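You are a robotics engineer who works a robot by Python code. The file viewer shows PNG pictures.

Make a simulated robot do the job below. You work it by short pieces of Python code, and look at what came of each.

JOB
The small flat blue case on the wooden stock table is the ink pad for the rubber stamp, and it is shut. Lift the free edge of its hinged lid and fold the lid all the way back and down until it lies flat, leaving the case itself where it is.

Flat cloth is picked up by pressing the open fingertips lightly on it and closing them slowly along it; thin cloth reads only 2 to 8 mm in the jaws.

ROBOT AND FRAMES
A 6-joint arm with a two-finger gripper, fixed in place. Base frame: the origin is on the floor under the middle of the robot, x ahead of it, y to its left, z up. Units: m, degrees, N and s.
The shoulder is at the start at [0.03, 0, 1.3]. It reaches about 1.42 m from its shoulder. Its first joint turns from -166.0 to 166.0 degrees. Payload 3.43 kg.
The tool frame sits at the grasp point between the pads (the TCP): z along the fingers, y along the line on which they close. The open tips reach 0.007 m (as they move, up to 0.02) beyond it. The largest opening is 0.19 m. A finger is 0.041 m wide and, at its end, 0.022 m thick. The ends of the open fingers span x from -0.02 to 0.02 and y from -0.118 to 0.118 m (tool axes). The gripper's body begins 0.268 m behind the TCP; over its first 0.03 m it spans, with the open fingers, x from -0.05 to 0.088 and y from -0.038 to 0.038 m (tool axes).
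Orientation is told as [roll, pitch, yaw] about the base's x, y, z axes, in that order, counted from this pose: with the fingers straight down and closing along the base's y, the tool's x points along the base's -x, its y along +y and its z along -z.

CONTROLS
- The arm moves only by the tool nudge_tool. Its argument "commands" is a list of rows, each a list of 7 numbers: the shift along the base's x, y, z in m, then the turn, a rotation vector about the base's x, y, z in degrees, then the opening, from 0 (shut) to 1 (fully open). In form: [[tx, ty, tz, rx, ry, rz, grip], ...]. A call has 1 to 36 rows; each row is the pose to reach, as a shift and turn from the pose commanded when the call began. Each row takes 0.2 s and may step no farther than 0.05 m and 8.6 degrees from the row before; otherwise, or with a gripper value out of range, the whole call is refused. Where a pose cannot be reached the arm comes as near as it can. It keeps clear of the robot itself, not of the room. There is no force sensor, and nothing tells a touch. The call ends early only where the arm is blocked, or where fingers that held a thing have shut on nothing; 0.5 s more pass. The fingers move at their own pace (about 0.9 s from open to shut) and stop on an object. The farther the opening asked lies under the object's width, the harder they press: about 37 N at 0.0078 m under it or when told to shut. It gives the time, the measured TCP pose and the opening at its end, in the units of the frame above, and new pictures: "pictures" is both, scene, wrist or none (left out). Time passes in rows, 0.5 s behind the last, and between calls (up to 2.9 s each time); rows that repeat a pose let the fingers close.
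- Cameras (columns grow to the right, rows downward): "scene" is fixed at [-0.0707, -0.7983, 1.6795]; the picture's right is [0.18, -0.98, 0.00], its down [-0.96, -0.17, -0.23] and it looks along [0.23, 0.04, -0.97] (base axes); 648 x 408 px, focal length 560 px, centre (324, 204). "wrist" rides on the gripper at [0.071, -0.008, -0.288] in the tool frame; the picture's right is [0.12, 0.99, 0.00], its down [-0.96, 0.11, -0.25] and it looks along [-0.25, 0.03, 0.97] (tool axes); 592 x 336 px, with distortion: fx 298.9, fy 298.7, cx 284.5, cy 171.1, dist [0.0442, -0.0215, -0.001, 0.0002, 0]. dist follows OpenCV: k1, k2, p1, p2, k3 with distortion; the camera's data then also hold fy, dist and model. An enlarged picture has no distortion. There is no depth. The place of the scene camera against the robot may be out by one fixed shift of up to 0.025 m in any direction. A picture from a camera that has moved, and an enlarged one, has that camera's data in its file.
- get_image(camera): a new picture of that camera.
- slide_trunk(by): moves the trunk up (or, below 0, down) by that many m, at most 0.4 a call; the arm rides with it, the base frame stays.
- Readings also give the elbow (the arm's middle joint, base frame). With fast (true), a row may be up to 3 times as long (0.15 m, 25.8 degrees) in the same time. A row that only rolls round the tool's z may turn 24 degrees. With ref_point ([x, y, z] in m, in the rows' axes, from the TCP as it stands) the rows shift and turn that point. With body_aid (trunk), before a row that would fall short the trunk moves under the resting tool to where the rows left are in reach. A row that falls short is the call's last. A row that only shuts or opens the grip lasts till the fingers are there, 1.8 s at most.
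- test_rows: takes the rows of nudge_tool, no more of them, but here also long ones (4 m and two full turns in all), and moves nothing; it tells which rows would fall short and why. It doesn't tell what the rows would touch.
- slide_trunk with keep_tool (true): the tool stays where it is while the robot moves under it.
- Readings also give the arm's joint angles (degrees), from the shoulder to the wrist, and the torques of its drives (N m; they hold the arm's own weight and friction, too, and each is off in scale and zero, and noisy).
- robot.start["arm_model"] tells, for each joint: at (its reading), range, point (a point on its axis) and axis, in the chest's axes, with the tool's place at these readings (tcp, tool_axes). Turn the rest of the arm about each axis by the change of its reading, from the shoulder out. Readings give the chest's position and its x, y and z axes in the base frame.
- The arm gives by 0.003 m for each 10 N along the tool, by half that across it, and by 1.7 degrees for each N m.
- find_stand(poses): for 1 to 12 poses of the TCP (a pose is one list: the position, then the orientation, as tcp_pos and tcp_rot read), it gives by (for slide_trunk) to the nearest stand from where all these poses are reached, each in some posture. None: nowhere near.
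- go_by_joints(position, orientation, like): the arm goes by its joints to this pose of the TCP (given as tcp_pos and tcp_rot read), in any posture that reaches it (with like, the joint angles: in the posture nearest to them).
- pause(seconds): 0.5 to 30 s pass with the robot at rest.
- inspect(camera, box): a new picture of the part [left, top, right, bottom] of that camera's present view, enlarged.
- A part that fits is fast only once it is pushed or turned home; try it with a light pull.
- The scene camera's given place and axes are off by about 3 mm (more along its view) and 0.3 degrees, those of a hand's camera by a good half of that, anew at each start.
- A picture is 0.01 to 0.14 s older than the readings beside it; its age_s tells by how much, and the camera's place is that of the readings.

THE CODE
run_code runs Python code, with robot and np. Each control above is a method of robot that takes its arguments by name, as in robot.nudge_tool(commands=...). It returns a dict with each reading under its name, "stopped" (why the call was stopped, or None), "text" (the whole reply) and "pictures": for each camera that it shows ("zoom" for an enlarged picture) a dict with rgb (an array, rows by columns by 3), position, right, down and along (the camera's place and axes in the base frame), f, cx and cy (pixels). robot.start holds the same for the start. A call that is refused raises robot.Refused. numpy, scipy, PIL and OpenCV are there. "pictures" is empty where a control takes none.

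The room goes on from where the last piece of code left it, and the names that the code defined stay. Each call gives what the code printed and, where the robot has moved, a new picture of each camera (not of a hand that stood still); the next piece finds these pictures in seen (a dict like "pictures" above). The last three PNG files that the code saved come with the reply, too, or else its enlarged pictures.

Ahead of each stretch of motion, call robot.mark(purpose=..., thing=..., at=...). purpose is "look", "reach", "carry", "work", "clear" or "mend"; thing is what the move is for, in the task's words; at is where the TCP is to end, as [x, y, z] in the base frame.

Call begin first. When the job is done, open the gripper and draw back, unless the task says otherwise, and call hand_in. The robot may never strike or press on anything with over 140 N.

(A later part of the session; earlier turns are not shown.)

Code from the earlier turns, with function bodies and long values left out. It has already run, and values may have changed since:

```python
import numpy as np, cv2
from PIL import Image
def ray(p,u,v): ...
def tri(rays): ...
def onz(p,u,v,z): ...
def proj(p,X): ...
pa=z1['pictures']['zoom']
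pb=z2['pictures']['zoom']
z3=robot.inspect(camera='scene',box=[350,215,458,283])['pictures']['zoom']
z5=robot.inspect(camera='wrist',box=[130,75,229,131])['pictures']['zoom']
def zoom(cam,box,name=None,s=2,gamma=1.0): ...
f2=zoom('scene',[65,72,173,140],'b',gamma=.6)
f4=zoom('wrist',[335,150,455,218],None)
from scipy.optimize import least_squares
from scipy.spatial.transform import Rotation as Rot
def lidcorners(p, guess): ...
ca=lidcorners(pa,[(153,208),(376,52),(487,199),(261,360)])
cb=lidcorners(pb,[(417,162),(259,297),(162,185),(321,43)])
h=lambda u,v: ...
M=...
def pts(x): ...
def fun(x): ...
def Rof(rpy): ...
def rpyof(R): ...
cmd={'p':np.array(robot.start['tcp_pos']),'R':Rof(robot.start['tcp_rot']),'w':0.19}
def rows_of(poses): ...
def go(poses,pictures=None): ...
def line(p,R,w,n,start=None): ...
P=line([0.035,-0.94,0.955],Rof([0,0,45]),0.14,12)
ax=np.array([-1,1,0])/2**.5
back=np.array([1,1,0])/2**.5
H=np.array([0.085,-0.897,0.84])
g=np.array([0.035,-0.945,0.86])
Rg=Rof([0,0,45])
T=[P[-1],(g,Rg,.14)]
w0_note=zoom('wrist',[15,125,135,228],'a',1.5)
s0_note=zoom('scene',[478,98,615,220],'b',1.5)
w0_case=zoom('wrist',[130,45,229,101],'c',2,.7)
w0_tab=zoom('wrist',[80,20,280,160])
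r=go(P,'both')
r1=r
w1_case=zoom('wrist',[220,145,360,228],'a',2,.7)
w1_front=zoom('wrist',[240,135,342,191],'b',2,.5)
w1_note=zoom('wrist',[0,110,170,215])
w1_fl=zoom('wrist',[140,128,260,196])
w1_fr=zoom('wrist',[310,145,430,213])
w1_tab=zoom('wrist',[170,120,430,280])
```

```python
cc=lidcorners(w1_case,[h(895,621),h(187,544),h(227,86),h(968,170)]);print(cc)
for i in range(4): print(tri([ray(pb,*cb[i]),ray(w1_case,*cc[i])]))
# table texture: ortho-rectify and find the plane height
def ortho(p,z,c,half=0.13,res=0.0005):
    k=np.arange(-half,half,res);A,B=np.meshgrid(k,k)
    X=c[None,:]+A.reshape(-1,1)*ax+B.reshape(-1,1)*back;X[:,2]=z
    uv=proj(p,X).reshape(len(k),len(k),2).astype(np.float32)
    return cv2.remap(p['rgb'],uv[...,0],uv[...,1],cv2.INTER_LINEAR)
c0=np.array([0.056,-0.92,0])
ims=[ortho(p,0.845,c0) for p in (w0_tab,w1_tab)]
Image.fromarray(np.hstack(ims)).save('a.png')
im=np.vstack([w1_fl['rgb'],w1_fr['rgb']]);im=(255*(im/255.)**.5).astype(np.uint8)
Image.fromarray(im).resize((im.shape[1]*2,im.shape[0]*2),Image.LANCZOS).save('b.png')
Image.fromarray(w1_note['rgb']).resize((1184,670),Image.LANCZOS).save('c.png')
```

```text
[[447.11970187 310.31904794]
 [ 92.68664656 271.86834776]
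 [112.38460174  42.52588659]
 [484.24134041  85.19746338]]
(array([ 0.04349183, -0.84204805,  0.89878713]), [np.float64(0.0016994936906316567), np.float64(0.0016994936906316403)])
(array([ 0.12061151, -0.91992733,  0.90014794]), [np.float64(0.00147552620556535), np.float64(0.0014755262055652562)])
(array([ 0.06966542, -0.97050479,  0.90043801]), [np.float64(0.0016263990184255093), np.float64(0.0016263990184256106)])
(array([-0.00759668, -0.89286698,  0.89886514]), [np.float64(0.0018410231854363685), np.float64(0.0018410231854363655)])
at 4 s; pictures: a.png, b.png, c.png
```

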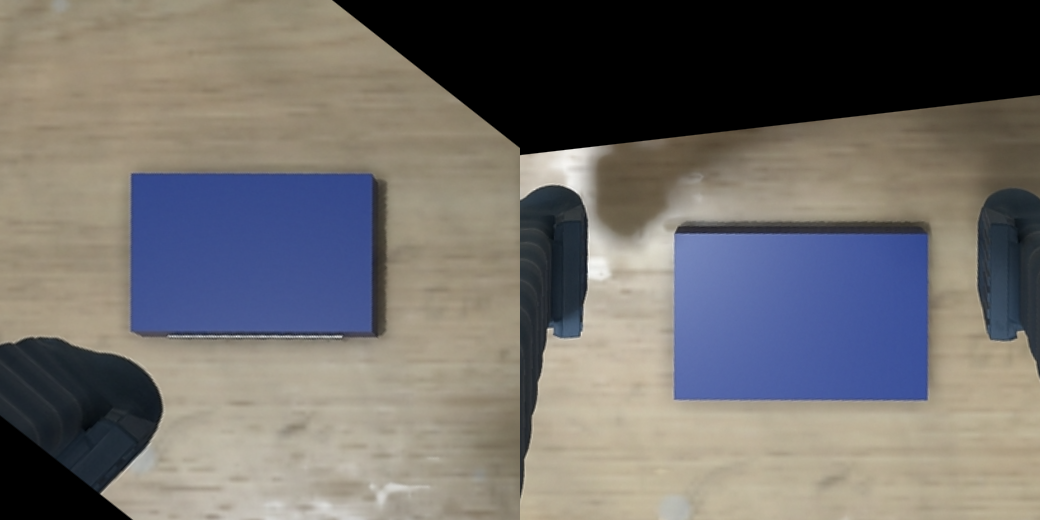

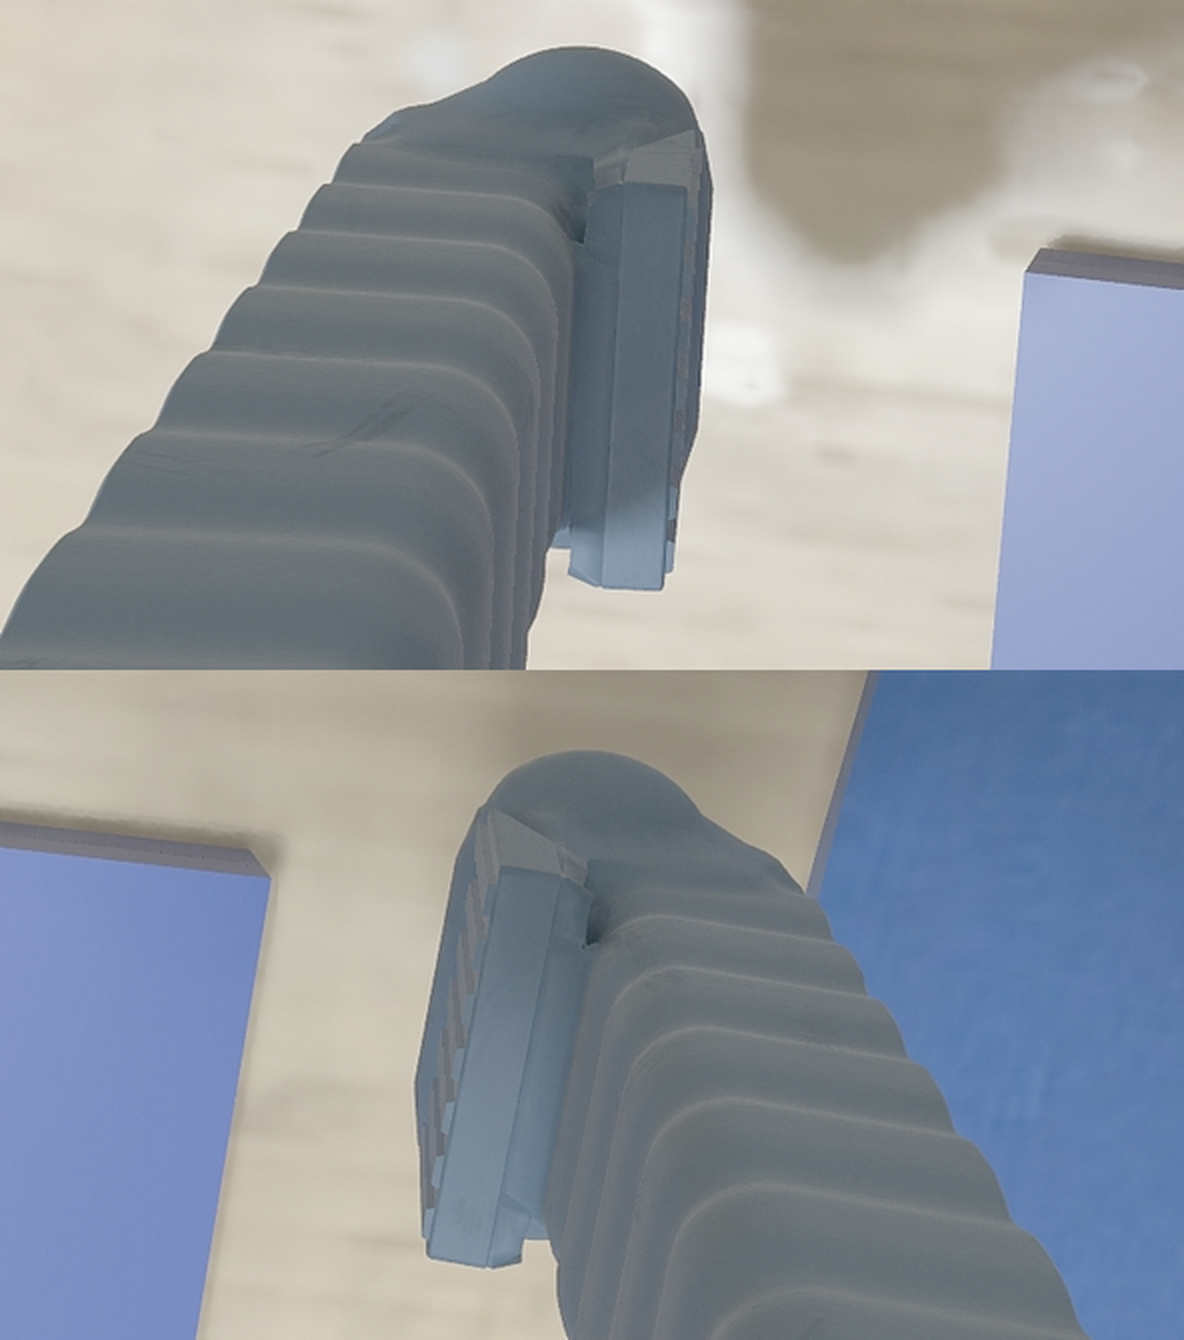

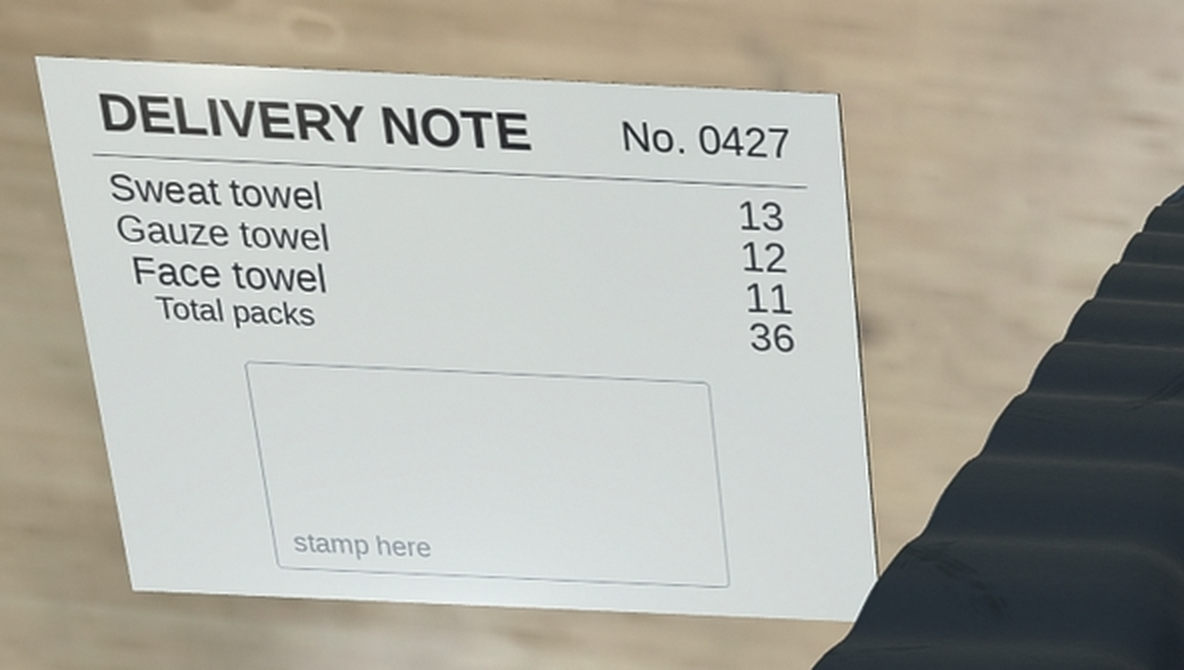

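```python
q=lambda u,v,s=2:((u+.5)/s-.5,(v+.5)/s-.5)
obs=[] # (view id, pic, uv, point name)
for i in range(4):
    obs+=[('s',pa,ca[i],f'L{i}'),('w0',pb,cb[i],f'L{i}'),('w1',w1_case,cc[i],f'L{i}')]
for n,a,b,c in [('N0',(789,284),(219,287),(35,56)),('N1',(428,589),(448,42),(837,95)),('N2',(541,28),(426,464),(133,590))]:
    obs+=[('s',s0_note,q(*a,1.5),n),('w0',w0_note,q(*b,1.5),n),('w1',w1_note,q(*c),n)]
obs+=[('s',s0_note,q(181,319,1.5),'N3'),('w0',w0_note,q(655,236,1.5),'N3')]
for k,(p,a,p2,b) in enumerate(M[4:]):
    obs+=[('s',p,np.array(a)-.25,f'F{k}'),('w0',p2,np.array(b)-.25,f'F{k}')]
# bottom corners
obs+=[('w1',w1_front,q(72,221),'B2'),('w1',w1_front,q(1100,339),'B3'),('w0',w0_case,q(622,101),'B3'),('w0',w0_case,q(943,492),'B0'),('w0',z5,q(427,581),'B1')]
toolR={'w0':Rof(robot.start['tcp_rot']),'w1':Rof(r1['tcp_rot'])}
def corr(p,dp,dr):
    Q=Rot.from_rotvec(dr).as_matrix();o=dict(p)
    A=np.stack([p['right'],p['down'],p['along']],1);U,_,V=np.linalg.svd(A);A=Q@U@V
    o['position']=np.array(p['position'])+dp;o['right'],o['down'],o['along']=A.T
    o['cx']=p['cx']-.5;o['cy']=p['cy']-.5
    return o
def BA(obs,toolR,extra=None,sp=.0008,sr=.0015):
    views=list(toolR);free=sorted({o[3] for o in obs if o[3][0] not in 'LB'})
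    X0=[tri([ray(o[1],*o[2]) for o in obs if o[3]==n])[0] for n in free]
    nv=12+6*len(views)
    def cam(x,v,p):
        if v=='s':return corr(p,x[0:3],x[3:6])
        k=12+6*views.index(v);R=toolR[v]
        return corr(p,R@x[6:9]+x[k:k+3]+np.cross(x[k+3:k+6],R@np.array([.071,-.008,-.288])),R@x[9:12]+x[k+3:k+6])
    def points(x):
        cx,cy,zt,ps,W,D,Hh=x[nv:nv+7];a=np.array([-np.sin(ps),np.cos(ps),0]);b=np.array([np.cos(ps),np.sin(ps),0]);c=np.array([cx,cy,zt])
        Pn={}
        for i,(sa,sb) in enumerate([(1,1),(-1,1),(-1,-1),(1,-1)]):
            Pn[f'L{i}']=c+sa*a*W/2+sb*b*D/2;Pn[f'B{i}']=Pn[f'L{i}']-[0,0,Hh]
        for i,n in enumerate(free):Pn[n]=x[nv+7+3*i:nv+10+3*i]
        return Pn
    def f(x):
        Pn=points(x);r=[]
        for v,p,uv,n in obs:
            r+=list((proj(cam(x,v,p),Pn[n])[0]-uv)/(.4 if n[0]=='L' else 1.5 if n[0]=='F' else .8))
        r+=list(x[0:3]/.015)+list(x[3:6]/.004)+list(x[6:9]/.0015)+list(x[9:12]/.0025)
        for k in range(len(views)):r+=list(x[12+6*k:15+6*k]/sp)+list(x[15+6*k:18+6*k]/sr)
        r+=[(Pn[n][2]-Pn['B0'][2]-.0005)/.0005 for n in free if n[0]=='N']
        if extra:r+=list(extra(x[nv:nv+7],Pn))
        return np.array(r)
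    s=least_squares(f,np.r_[np.zeros(nv),.056,-.906,.9,np.pi/4,.11,.072,.015,np.ravel(X0)],x_scale=.001)
    sd=np.sqrt(np.diag(np.linalg.inv(s.jac.T@s.jac)))
    np.set_printoptions(suppress=True,linewidth=150)
    print('cost',2*s.cost,len(s.fun)-len(s.x));print(s.x[:nv].reshape(-1,6).round(4));print('case',s.x[nv:nv+7].round(4),sd[nv:nv+7].round(4),np.degrees(s.x[nv+3]))
    return s,points(s.x),(lambda v,p:cam(s.x,v,p))
s,Pn,C=BA(obs,toolR)
for n in Pn:print(n,Pn[n].round(4))
print(s.fun.round(1))
am=robot.start['arm_model']
def FK(r):
    T=np.eye(4)
    for j in range(7):
        a=np.array(am['axis'][j])
        if not a.any():continue
        Q=Rot.from_rotvec(a/np.linalg.norm(a)*np.radians(r['joint angles'][j]-am['at'][j])).as_matrix();p=np.array(am['point'][j])
        A=np.eye(4);A[:3,:3]=Q;A[:3,3]=p-Q@p;T=T@A
    return T[:3,:3]@am['tcp']+T[:3,3]+r['chest position'],rpyof(T[:3,:3]@np.array(am['tool_axes']).T)
print(FK(robot.start),FK(r1))
for r_,p in ((robot.start,pb),(r1,w1_case)):print(Rof(r_['tcp_rot']).T@(p['position']-r_['tcp_pos']))
```

```text
cost 16.075466917937955 47
[[ 0.004  -0.0159 -0.0042  0.0015 -0.0044 -0.    ]
 [-0.0006  0.0015 -0.     -0.0011 -0.0007 -0.0015]
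 [ 0.0005  0.     -0.0001  0.     -0.0004  0.0003]
 [-0.0006  0.      0.0001 -0.0003  0.0002  0.0001]]
case [ 0.0572 -0.904   0.8979  0.7852  0.11    0.0722  0.0153] [0.0014 0.0013 0.0024 0.0022 0.0005 0.0003 0.0004] 44.98659744422399
L0 [ 0.0438 -0.8396  0.8979]
B0 [ 0.0438 -0.8396  0.8826]
L1 [ 0.1216 -0.9174  0.8979]
B1 [ 0.1216 -0.9174  0.8826]
L2 [ 0.0705 -0.9685  0.8979]
B2 [ 0.0705 -0.9685  0.8826]
L3 [-0.0072 -0.8906  0.8979]
B3 [-0.0072 -0.8906  0.8826]
F0 [ 0.092  -0.6064  1.2045]
F1 [ 0.1309 -0.6045  1.2001]
F2 [ 0.0922 -0.6009  1.2049]
F3 [ 0.13   -0.6001  1.2039]
F4 [ 0.0915 -0.7814  1.206 ]
F5 [ 0.0914 -0.7864  1.2081]
N0 [ 0.2722 -1.1802  0.8831]
N1 [ 0.1606 -1.0831  0.8831]
N2 [ 0.341  -1.101   0.8831]
N3 [ 0.2295 -1.004   0.8831]
[-0.  -0.1 -0.6 -0.8  0.  -0.1  0.2 -0.2  0.5 -0.8  0.1  0.1 -0.1  0.4  0.3 -0.1  0.3  0.5 -0.2  0.3 -0.2  0.3  0.2  0.1  0.4 -0.2  0.4 -0.7 -0.1
  0.3 -0.1  0.  -0.2  0.5  0.3 -0.2 -0.5 -0.5 -0.2 -0.3 -0.1 -0.4  0.  -0.3  0.  -0.4  0.4 -0.1  0.5 -0.1  0.4 -0.2  0.4 -0.3 -0.2  0.  -0.2  0.
  0.  -0.   0.  -0.  -0.1  0.2 -0.1  0.2 -0.1  0.2 -0.1  0.3 -0.9 -0.4 -0.1 -0.4  0.4  0.  -0.2  1.  -0.5  1.2  0.3 -1.1 -0.3  0.4 -1.1 -0.  -0.4
  1.  -0.  -0.4 -0.3 -0.6  0.7  0.  -0.1  0.  -0.3  0.2 -0.7  0.   0.1 -0.2  0.1  0.1 -0.   0.1  0.1 -0. ]
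(array([ 0.10948935, -0.69415009,  1.16980756]), array([-0.00035516, -0.00786092, -0.10422586])) (array([ 0.03463586, -0.94009507,  0.95803151]), array([ 0.0579443 ,  0.05924082, 44.73700458]))
[ 0.0715     -0.00860264 -0.28798542]
[ 0.06918107 -0.00969355 -0.28647969]
at 4 s; pictures: none, as the robot has not moved
```

```python
CAMT=np.array([.071,-.008,-.288])
Rt0=Rof([0,0,0]); 
Acam=Rof(robot.start['tcp_rot']).T@np.stack([pb['right'],pb['down'],pb['along']],1)
Acam1=Rof(r1['tcp_rot']).T@np.stack([w1_case[k] for k in('right','down','along')],1)
print(Acam.round(4),Acam1.round(4))
Am=(Acam+Acam1)/2
def toolcam(p):
    o=dict(p);o['position']=CAMT;o['right'],o['down'],o['along']=Am.T
    return corr(o,s.x[6:9],s.x[9:12])
def base2tool(v,p):
    c=C(v,p);t=toolcam(p)
    R=np.stack([c[k] for k in('right','down','along')],1)@np.stack([t[k] for k in('right','down','along')],1).T
    return R,c['position']-R@t['position']
Ra,ta=base2tool('w0',pb);Rb,tb=base2tool('w1',w1_case);print(ta,rpyof(Ra),tb,rpyof(Rb))
Ft={n:Ra.T@(Pn[n]-ta) for n in Pn if n[0]=='F'}
for n in Ft:print(n,Ft[n].round(4))
for nm,a,b in [('side edge low',(766,688),(503,132)),('bulb',(640,756),(615,74)),('finger end corner',(406,590),(808,188)),('notch',(655,468),(604,270)),('disc c1',(893,372),(425,415)),('disc c2',(818,640),(473,182))]:
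    X,e=tri([ray(C('s',f2),*q(*a)),ray(C('w0',f4),*q(*b))]);print(nm,(Ra.T@(X-ta)).round(4),np.round(e,4));Ft[nm]=Ra.T@(X-ta)
# second opening: rotate about an axis parallel to tool x
ob=[('F0',w1_fr,(499,196),1),('F1',w1_fr,(428,586),1),('F2',w1_fr,(560,205),1),('F3',w1_fr,(490,597),1),('F4',w1_fl,(687,186),-1),('F5',w1_fl,(623,183),-1),('notch',w1_fr,(586,276),1),('side edge low',w1_fr,(492,138),1)]
def mv(X,x,sg,k=1):
    c=np.array([0,sg*x[0],x[1]]);return c+Rot.from_rotvec([sg*x[2]*k,0,0]).apply(X-c)
ff=lambda x:np.r_[np.concatenate([proj(toolcam(p),mv(Ft[n],x,sg))[0]-q(*uv) for n,p,uv,sg in ob])]
sf=least_squares(ff,[.015,-.18,.14]);print(sf.x,np.degrees(sf.x[2]),sf.fun.round(1))
for n in Ft:
    sg=np.sign(Ft[n][1]);print(n,[mv(Ft[n],sf.x,sg,k).round(4) for k in (1,1.6,3.7)])
```

```text
[[ 0.1179 -0.9621 -0.2457]
 [ 0.9931  0.1138  0.0306]
 [-0.0014 -0.2476  0.9688]] [[ 0.1202 -0.9616 -0.2465]
 [ 0.9927  0.1159  0.0317]
 [-0.0019 -0.2485  0.9687]]
[ 0.11032439 -0.6958468   1.168274  ] [-0.11383132  0.00205109 -0.04798619] [ 0.03640085 -0.94060229  0.95570118] [ 0.01104456  0.09321389 44.77395944]
F0 [ 0.0184  0.0894 -0.0364]
F1 [-0.0205  0.0913 -0.032 ]
F2 [ 0.0182  0.0948 -0.0368]
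F3 [-0.0196  0.0957 -0.0358]
F4 [ 0.0188 -0.0857 -0.0375]
F5 [ 0.0189 -0.0907 -0.0396]
side edge low [ 0.0182  0.0983 -0.0077] [0.0003 0.0003]
bulb [ 0.0243  0.1092 -0.0033] [0.0003 0.0003]
finger end corner [ 0.0174  0.1258 -0.014 ] [0.0001 0.0001]
notch [ 0.0127  0.0977 -0.039 ] [0.0001 0.0001]
disc c1 [-0.0165  0.1031  0.0104] [0.0003 0.0003]
disc c2 [ 0.0112  0.0988 -0.0004] [0.0001 0.0001]
[ 0.01315347 -0.30587524  0.07970947] 4.567016201522615 [ 0.6  0.3  0.6 -0.2 -0.2  0.4 -0.7 -0.7  0.1  1.2  0.2  0.4  0.3 -1.1 -0.   0.6]
F0 [array([ 0.0184,  0.0677, -0.0312]), array([ 0.0184,  0.0545, -0.0289]), array([ 0.0184,  0.0078, -0.0259])]
F1 [array([-0.0205,  0.0693, -0.0266]), array([-0.0205,  0.0558, -0.0243]), array([-0.0205,  0.0083, -0.0211])]
F2 [array([ 0.0182,  0.0732, -0.0312]), array([ 0.0182,  0.06  , -0.0286]), array([ 0.0182,  0.0131, -0.0247])]
F3 [array([-0.0196,  0.074 , -0.0301]), array([-0.0196,  0.0607, -0.0275]), array([-0.0196,  0.0137, -0.0234])]
F4 [array([ 0.0188, -0.0641, -0.0326]), array([ 0.0188, -0.0509, -0.0305]), array([ 0.0188, -0.0045, -0.0281])]
F5 [array([ 0.0189, -0.0692, -0.0343]), array([ 0.0189, -0.0562, -0.0319]), array([ 0.0189, -0.0099, -0.0286])]
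side edge low [array([ 0.0182,  0.0743, -0.0019]), array([0.0182, 0.0597, 0.0007]), array([0.0182, 0.008 , 0.0042])]
bulb [array([0.0243, 0.0848, 0.0034]), array([0.0243, 0.0699, 0.0064]), array([0.0243, 0.0171, 0.0115])]
finger end corner [array([ 0.0174,  0.1022, -0.006 ]), array([ 0.0174,  0.0877, -0.0021]), array([0.0174, 0.0361, 0.0061])]
notch [array([ 0.0127,  0.0761, -0.0331]), array([ 0.0127,  0.063 , -0.0304]), array([ 0.0127,  0.0164, -0.0259])]
disc c1 [array([-0.0165,  0.0776,  0.0165]), array([-0.0165,  0.0621,  0.0192]), array([-0.0165,  0.0073,  0.0228])]
disc c2 [array([0.0112, 0.0742, 0.0055]), array([0.0112, 0.0592, 0.008 ]), array([0.0112, 0.0063, 0.0113])]
at 4 s; pictures: none, as the robot has not moved
```

```python
import inspect as _i
def BA2(obs,toolR,extra=None,sp=.0006,sr=.0015):
    views=list(toolR);free=sorted({o[3] for o in obs if o[3][0] not in 'LB'})
    X0=[tri([ray(o[1],*o[2]) for o in obs if o[3]==n])[0] for n in free]
    nv=12+6*len(views)
    def cam(x,v,p):
        if v=='s':return corr(p,x[0:3],x[3:6])
        k=12+6*views.index(v);R=toolR[v]
        return corr(p,R@x[6:9]+x[k:k+3]+np.cross(x[k+3:k+6],R@CAMT),R@x[9:12]+x[k+3:k+6])
    def points(x):
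        cx,cy,zt,ps,W,D,Hh=x[nv:nv+7];a=np.array([-np.sin(ps),np.cos(ps),0]);b=np.array([np.cos(ps),np.sin(ps),0]);c=np.array([cx,cy,zt])
        Pn={}
        for i,(sa,sb) in enumerate([(1,1),(-1,1),(-1,-1),(1,-1)]):
            Pn[f'L{i}']=c+sa*a*W/2+sb*b*D/2;Pn[f'B{i}']=Pn[f'L{i}']-[0,0,Hh]
        for i,n in enumerate(free):Pn[n]=x[nv+7+3*i:nv+10+3*i]
        return Pn
    def f(x):
        Pn=points(x);r=[]
        for v,p,uv,n in obs:
            r+=list((proj(cam(x,v,p),Pn[n])[0]-uv)/(.4 if n[0]=='L' else 1.2 if n[0]=='F' else .8))
        r+=list(x[0:3]/.015)+list(x[3:6]/.004)+list(x[6:9]/.0015)+list(x[9:12]/.0025)
        for k in range(len(views)):r+=list(x[12+6*k:15+6*k]/sp)+list(x[15+6*k:18+6*k]/sr)
        r+=[(Pn[n][2]-Pn['B0'][2]-.0005)/.0005 for n in free if n[0]=='N']
        R=Rot.from_rotvec(x[15:18]).as_matrix()@toolR['w0'];t=pb['position']-toolR['w0']@CAMT+x[12:15]
        F=[R.T@(Pn[f'F{i}']-t) for i in range(6)]
        r+=list(np.array([F[0][1]+F[4][1],F[2][1]+F[5][1],F[0][0]+F[1][0],F[2][0]+F[3][0],F[0][2]-F[1][2],F[0][2]-F[4][2],F[0][1]-F[1][1]])/.0005)
        if extra:r+=list(extra(x[nv:nv+7],Pn))
        return np.array(r)
    s=least_squares(f,np.r_[np.zeros(nv),.056,-.906,.9,np.pi/4,.11,.072,.015,np.ravel(X0)],x_scale=.001)
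    sd=np.sqrt(np.diag(np.linalg.inv(s.jac.T@s.jac)));s.case=s.x[nv:nv+7]
    print('cost',2*s.cost,len(s.fun)-len(s.x));print(s.x[:nv].reshape(-1,6).round(4));print('case',s.case.round(4),sd[nv:nv+7].round(4),np.degrees(s.x[nv+3]))
    return s,points(s.x),(lambda v,p:cam(s.x,v,p))
s,Pn,C=BA2(obs,toolR)
Rb,tb=base2tool('w1',w1_case);print(tb,rpyof(Rb))
def cf(X):
    ps=s.case[3];a=np.array([-np.sin(ps),np.cos(ps),0]);b=np.array([np.cos(ps),np.sin(ps),0])
    d=X-(Pn['B0']+Pn['B1'])/2;return np.array([d@a,d@b,d[2]])
for a,b in [((171,508),(863,208)),((717,128),(480,533))]:
    X,e=tri([ray(C('s',z3),*q(*a)),ray(C('w0',z5),*q(*b))]);print(cf(X).round(4),np.round(e,4), cf(onz(C('s',z3),*q(*a),.8903)).round(4), cf(onz(C('w0',z5),*q(*b),.8903)).round(4))
fe=(Pn['L2']+Pn['L3'])/2;print(fe,fe-tb)
def crop(p,u,v,w=40,k=12,g=.6):
    im=p['rgb'][v-w//2:v+w//2,u-w//2:u+w//2];im=(255*(im/255.)**g).astype(np.uint8)
    return cv2.resize(im,None,fx=k,fy=k,interpolation=cv2.INTER_CUBIC)
Image.fromarray(np.hstack([crop(z5,432,104),crop(z5,236,268),crop(z3,87,254)])).save('a.png')
```

```text
cost 21.340964749655253 54
[[ 0.0042 -0.0175 -0.0047  0.002  -0.0056  0.0008]
 [-0.0008  0.0001 -0.     -0.0008 -0.0015 -0.0025]
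 [ 0.0007  0.0001 -0.0003  0.0004 -0.0007  0.0008]
 [-0.0007 -0.0001  0.0003 -0.0005  0.0001  0.0001]]
case [ 0.0582 -0.905   0.8988  0.7861  0.1099  0.072   0.0153] [0.0007 0.0007 0.002  0.002  0.0003 0.0002 0.0004] 45.042669296205396
[ 0.03628504 -0.94068958  0.95586799] [-0.00050993  0.10067379 44.77135845]
[0.04   0.0014 0.0091] [0.0001 0.0001] [0.0396 0.0016 0.0068] [0.0396 0.001  0.0068]
[-0.0396  0.0012  0.0096] [0.0001 0.0001] [-0.0403  0.0014  0.0068] [-0.0404  0.0007  0.0068]
[ 0.03277264 -0.93050187  0.89880267] [-0.00351239  0.01018771 -0.05706532]
at 4 s; pictures: a.png
```

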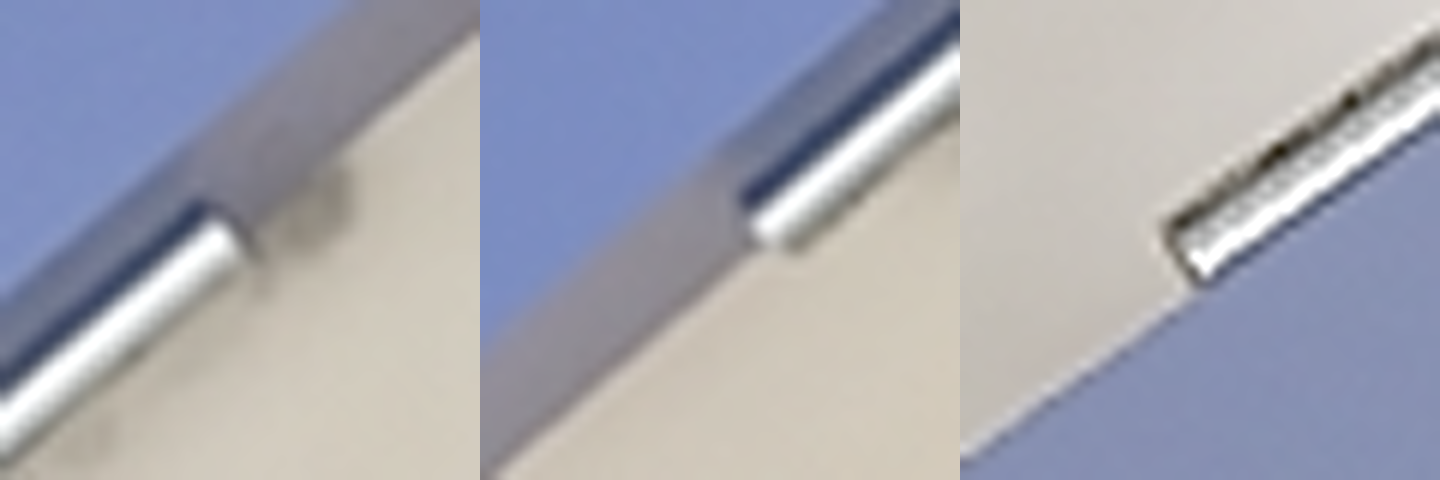

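```python
G=np.array([0.0315,-0.9298,0.9068])
robot.mark(purpose='reach',thing='free edge of the ink pad lid',at=G.tolist())
r2=go(line(G,Rof([0,0,45.15]),0.122,6),'both')
w2_case=zoom('wrist',[205,145,365,245],'a',2,.6)
s2_f=zoom('scene',[335,265,443,333],'b',2,.6)
w2_note=zoom('wrist',[0,110,170,215],'c')
print(proj(toolcam(w2_case),[[0,0,0]]),proj(w2_case,[Pn[f'L{i}'] for i in range(4)]))
```

```text
time: 5.2
tcp_pos: [0.031, -0.9291, 0.9085]
tcp_rot: [0.1, -0.1, 45.2]
gripper_width: 0.123
joint angles: [89.9, 64.9, 0.0, 55.1, -0.1, 60.2, -134.9]
joint torques: [-1.63, -57.03, 0.07, -12.92, -0.26, 0.39, -0.13]
elbow: [0.0281, -0.5364, 1.5012]
joints allow a turn about the tool's z of: [300.0, -30.0]
trunk travel left (down, up): [-0.277, 0.163]
chest position: [0.0005, -0.0002, 1.2989]
chest axes: [[1.0, 0.0, -0.0001], [0.0, 1.0, 0.0002], [0.0001, -0.0002, 1.0]]
cmd [ 0.0315 -0.9298  0.9068] [ 0.    0.   45.15] 0.122
[[289.45121311  75.33456714]] [[429.46280788 307.16652041]
 [ 92.47690563 270.42741679]
 [109.05197239  53.48715751]
 [465.20126325  94.90181406]]
at 5 s; pictures: scene, wrist, a.png, b.png, c.png
```

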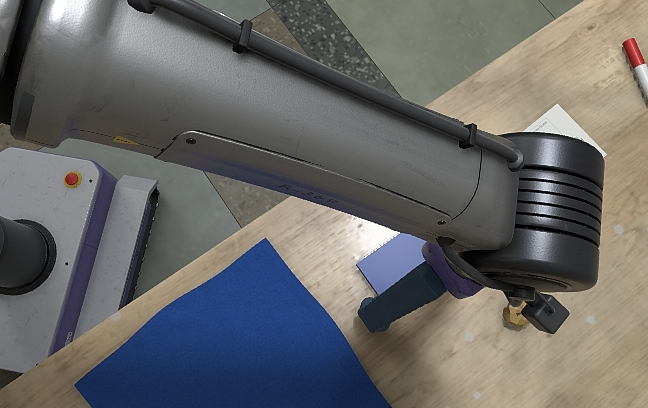

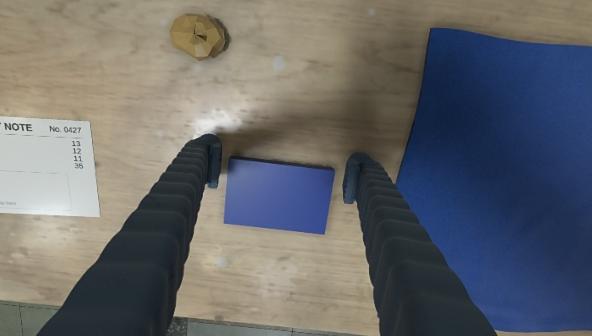

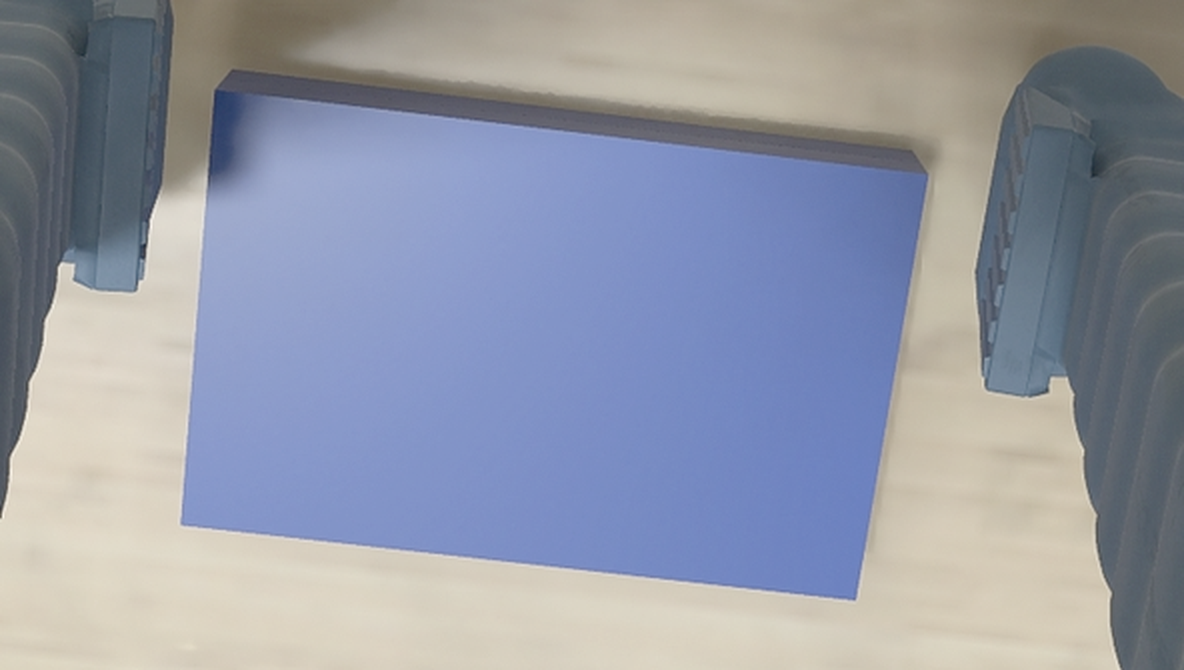

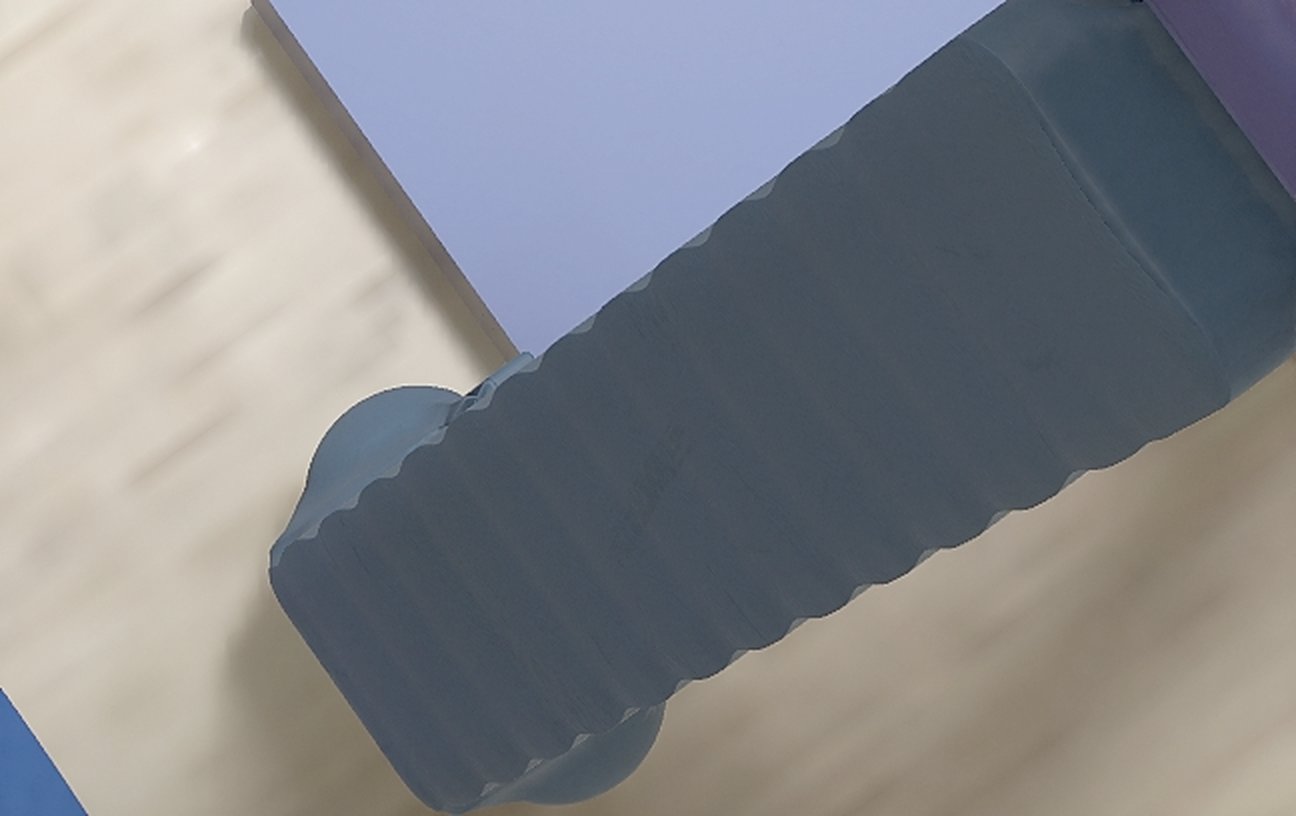

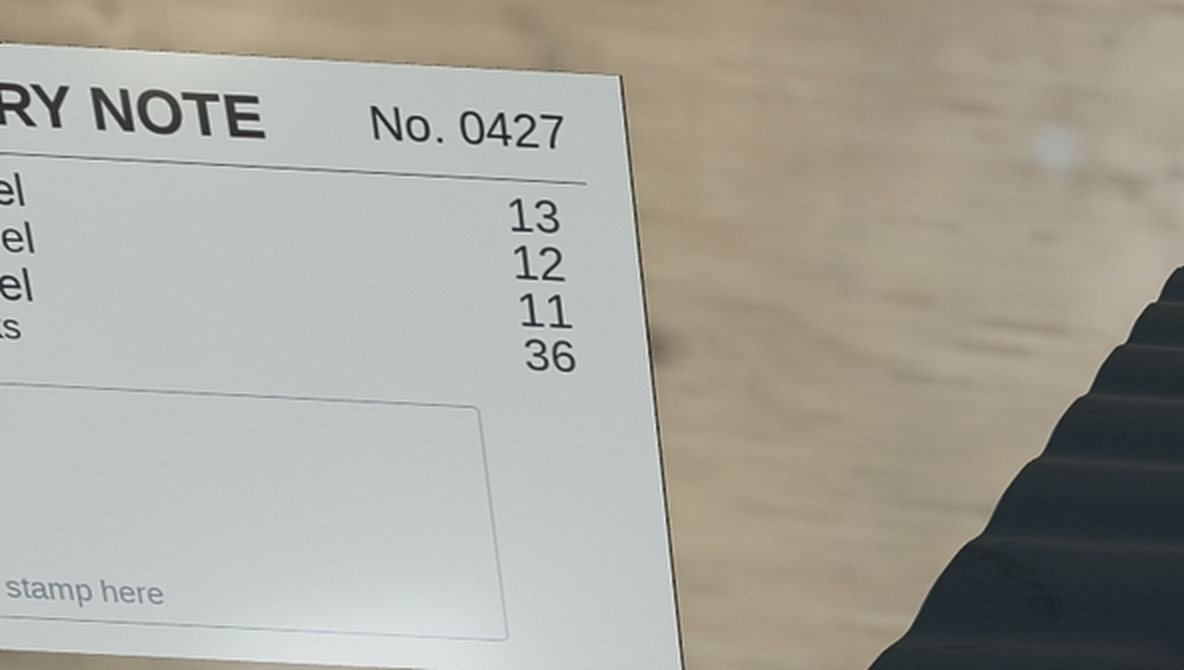

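```python
cd=lidcorners(w2_case,[h(856,600),h(181,524),h(216,90),h(927,174)]);print(cd)
obs2=obs+[('w2',w2_case,cd[i],f'L{i}') for i in range(4)]+[('w2',w2_note,q(620,76),'N1'),('w2',w2_case,q(233,70),'B2'),('w2',w2_case,q(913,150),'B3')]
toolR['w2']=Rof(r2['tcp_rot'])
s,Pn,C=BA2(obs2,toolR)
Rb,tb=base2tool('w2',w2_case);print(tb,rpyof(Rb))
for i in range(4):print((Rb.T@(Pn[f'L{i}']-tb)).round(4))
print('table edge',[cf(onz(seen['wrist'],*uv,.883)).round(3) for uv in((0,301),(200,318),(360,327))])
print('towel',[cf(onz(seen['wrist'],*uv,.885)).round(3) for uv in((430,28),(397,180))],cf(onz(C('s',seen['scene']),266,238,.885)).round(3))
```

```text
[[427.57446617 299.83526239]
 [ 89.7042081  262.18861084]
 [106.93017198  44.21654524]
 [463.94816204  86.76893697]]
cost 26.111792245495295 68
[[ 0.004  -0.0176 -0.0042  0.0016 -0.0053  0.0007]
 [-0.0008  0.0001 -0.     -0.0004 -0.0009 -0.0025]
 [ 0.0006 -0.     -0.0002  0.0001 -0.0007  0.0007]
 [-0.001  -0.0005  0.0004 -0.0005  0.0003 -0.0001]
 [ 0.0004  0.0006 -0.0002 -0.0001  0.0001  0.0002]]
case [ 0.0578 -0.9055  0.8985  0.7861  0.11    0.0721  0.0154] [0.0006 0.0006 0.0018 0.0019 0.0003 0.0002 0.0003] 45.03886007201805
[ 0.0320899  -0.92994684  0.90859923] [ 0.11146304  0.01687531 45.09471203]
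[-0.0716  0.0539  0.0102]
[-0.0715 -0.0561  0.0099]
[ 0.0006 -0.056   0.01  ]
[0.0005 0.054  0.0102]
table edge [array([-0.313,  0.135, -0.   ]), array([-0.077,  0.133, -0.   ]), array([ 0.12 ,  0.123, -0.   ])]
towel [array([ 0.123, -0.219,  0.002]), array([ 0.125, -0.069,  0.002])] [0.138 0.104 0.002]
at 5 s; pictures: none, as the robot has not moved
```

```python
G=cmd['p']-0.001*ax+[0,0,-0.0015]
robot.mark(purpose='reach',thing='free edge of the ink pad lid',at=G.tolist())
Rg=cmd['R']
r3=go([(G,Rg,.115),(G,Rg,.108),(G,Rg,.102),(G,Rg,.102)],'wrist')
w3=zoom('wrist',[190,125,380,245],'a',2,.6)
```

```text
time: 6.6
tcp_pos: [0.0317, -0.9294, 0.9068]
tcp_rot: [0.1, -0.1, 45.2]
gripper_width: 0.1072
joint angles: [89.9, 65.1, 0.0, 55.0, -0.1, 60.1, -134.8]
joint torques: [-3.23, -58.02, 0.1, -12.27, -0.21, 0.5, -0.14]
elbow: [0.0314, -0.5374, 1.4997]
joints allow a turn about the tool's z of: [300.0, -30.0]
trunk travel left (down, up): [-0.277, 0.163]
chest position: [0.0004, -0.0002, 1.2988]
chest axes: [[1.0, 0.0, 0.0], [0.0, 1.0, 0.0002], [0.0, -0.0002, 1.0]]
cmd [ 0.0322 -0.9305  0.9053] [ 0.    0.   45.15] 0.102
at 7 s; pictures: scene, wrist, a.png
```

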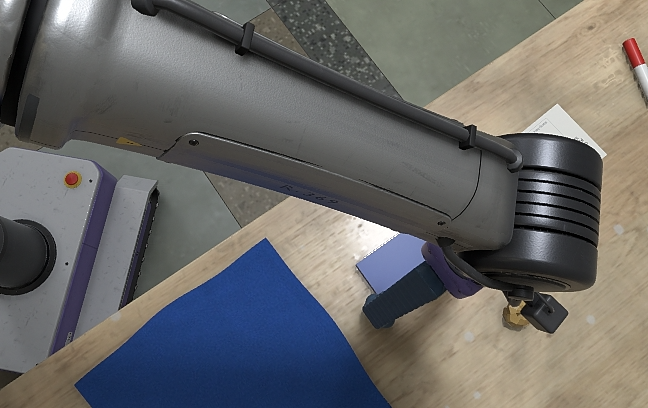

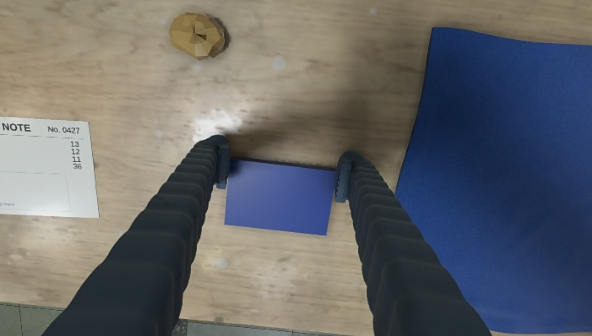

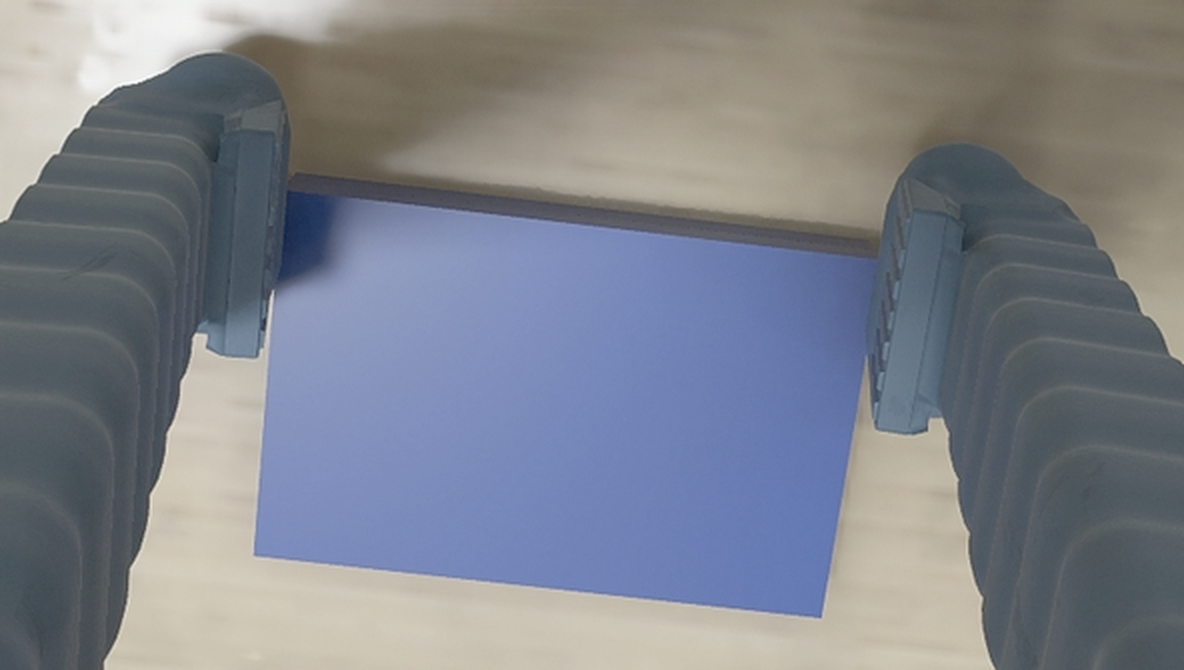

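```python
ps=np.radians(45.1);ax=np.array([-np.sin(ps),np.cos(ps),0]);back=np.array([np.cos(ps),np.sin(ps),0])
H=G+Rg@np.array([-.072,0,.0161]);print(H)
Qr=lambda th:Rot.from_rotvec(ax*np.radians(th)).as_matrix()
rigid=lambda th,w=.102:(H+Qr(th)@(G-H),Qr(th)@Rg,w)
robot.mark(purpose='work',thing='ink pad lid',at=rigid(100)[0].tolist())
r4=go([rigid(t) for t in (1.5,4.5,9,14,19,24,28,30)],'both')
w4=zoom('wrist',[180,100,390,245],'a',2,.6)
s4=zoom('scene',[335,245,470,330],'b',2,.6)
```

```text
[ 0.08298533 -0.87946231  0.8892    ]
time: 8.7
tcp_pos: [0.046, -0.9169, 0.9408]
tcp_rot: [0.0, 29.8, 45.0]
gripper_width: 0.1013
joint angles: [78.2, 53.0, 0.0, 88.0, -51.0, 32.4, -80.7]
joint torques: [-1.69, -50.73, -0.55, -11.78, -0.84, 0.57, -0.1]
elbow: [0.1284, -0.4744, 1.6074]
joints allow a turn about the tool's z of: [250.0, -90.0]
trunk travel left (down, up): [-0.277, 0.163]
chest position: [0.0011, -0.0013, 1.2983]
chest axes: [[1.0, 0.0, -0.0006], [0.0, 1.0, 0.0003], [0.0006, -0.0003, 1.0]]
stopped in row 8: the held thing left the tool; the commanded pose is now the measured one
cmd [ 0.0447 -0.918   0.9391] [ 0.03 30.   45.16] 0.102
at 9 s; pictures: scene, wrist, a.png, b.png
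```

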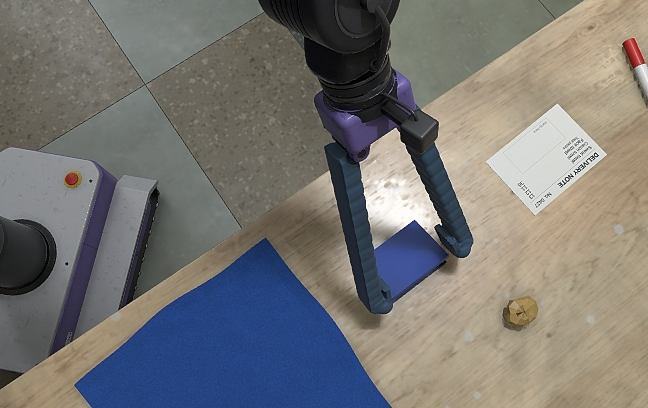

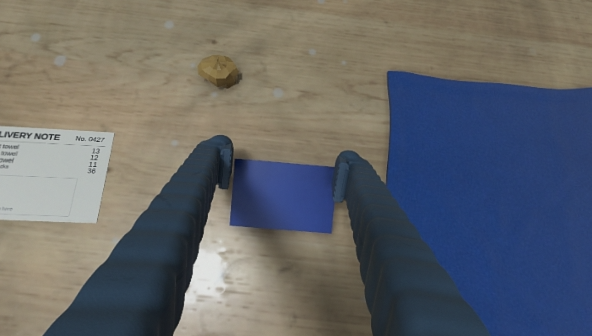

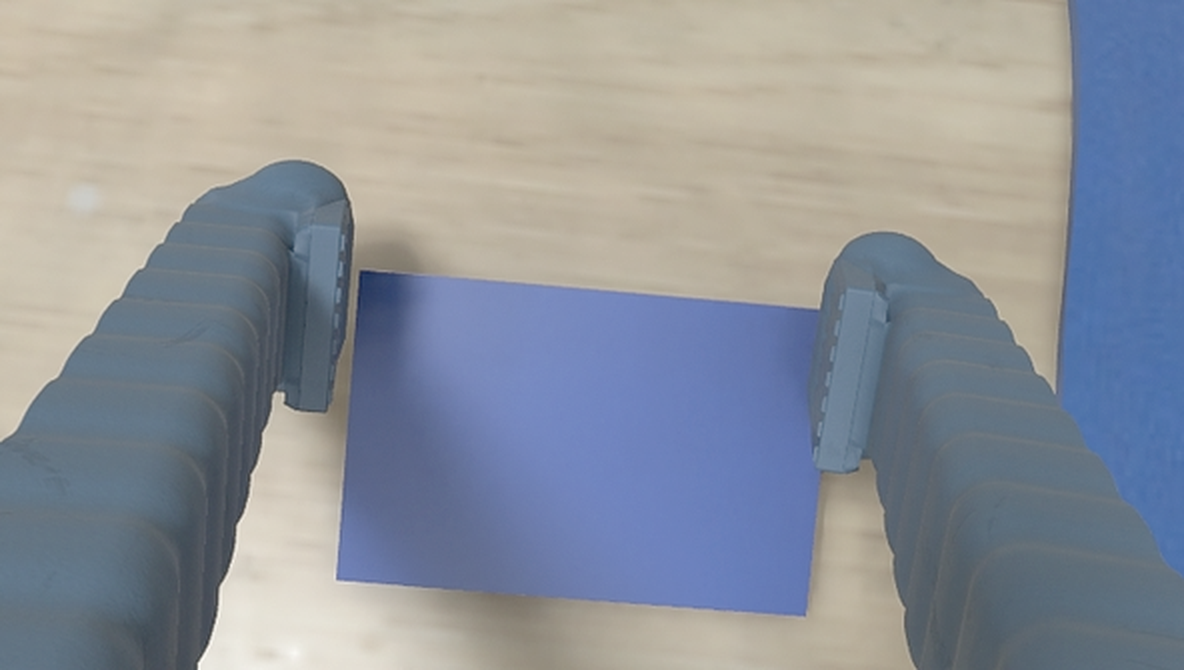

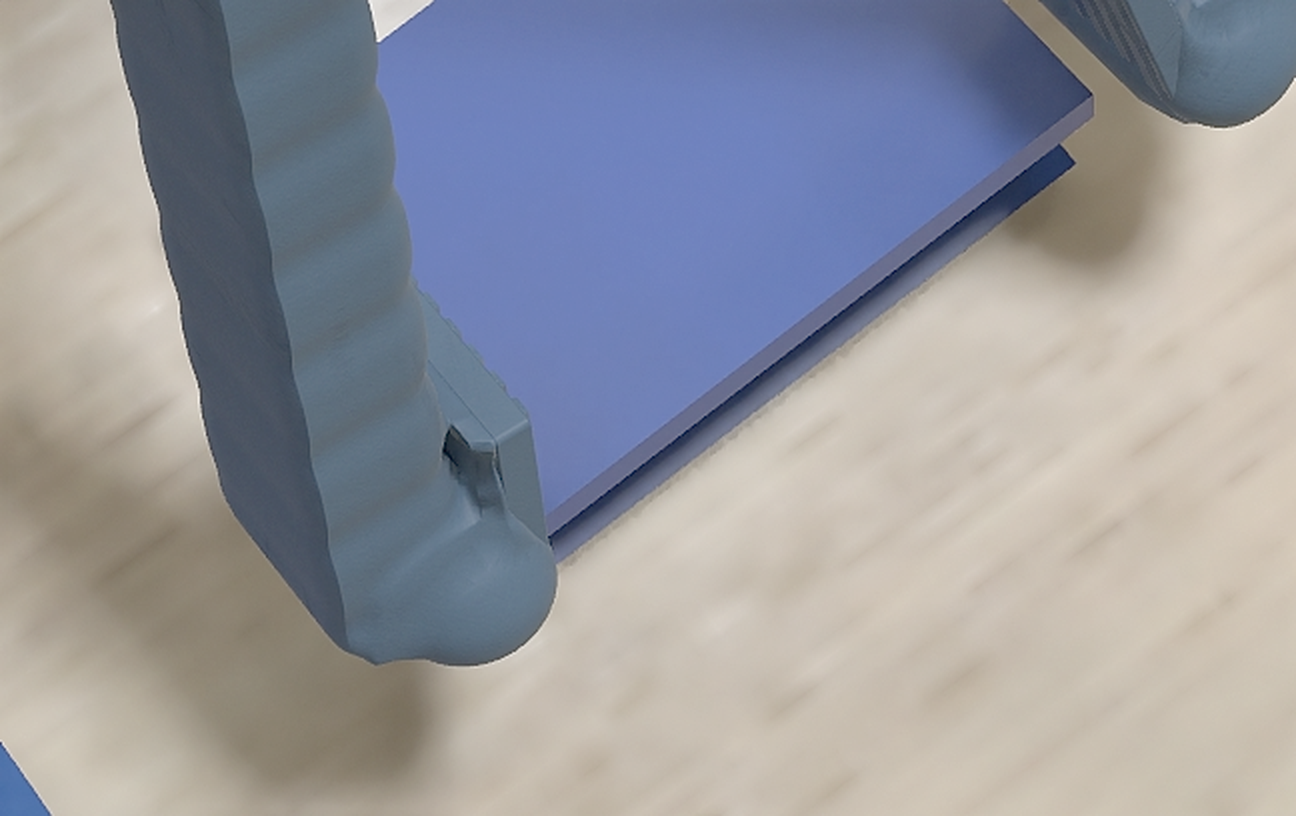

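```python
s4b=zoom('scene',[370,210,478,278],'a',2,.6)
s4c=zoom('scene',[335,255,443,323],'b',2,.6)
w4l=zoom('wrist',[180,130,280,192]);w4r=zoom('wrist',[295,146,395,208])
im=np.vstack([w4l['rgb'],w4r['rgb']]);im=(255*(im/255.)**.7).astype(np.uint8)
Image.fromarray(im).resize((im.shape[1]*2,im.shape[0]*2),Image.LANCZOS).save('c.png')
print(w4['position']-Rof(r4['tcp_rot'])@CAMT,FK(r4),FK(r3),FK(r2))
```

```text
[ 0.04600181 -0.91648448  0.9399984 ] (array([ 0.04569329, -0.9171544 ,  0.94070484]), array([ 0.12072287, 29.72711998, 44.93542019])) (array([ 0.03127895, -0.92914464,  0.90779701]), array([ 0.1970299 , -0.08541672, 44.94539407])) (array([ 0.03137707, -0.92875359,  0.9104555 ]), array([ 0.19694735, -0.0856933 , 45.04523328]))
at 9 s; pictures: a.png, b.png, c.png
```

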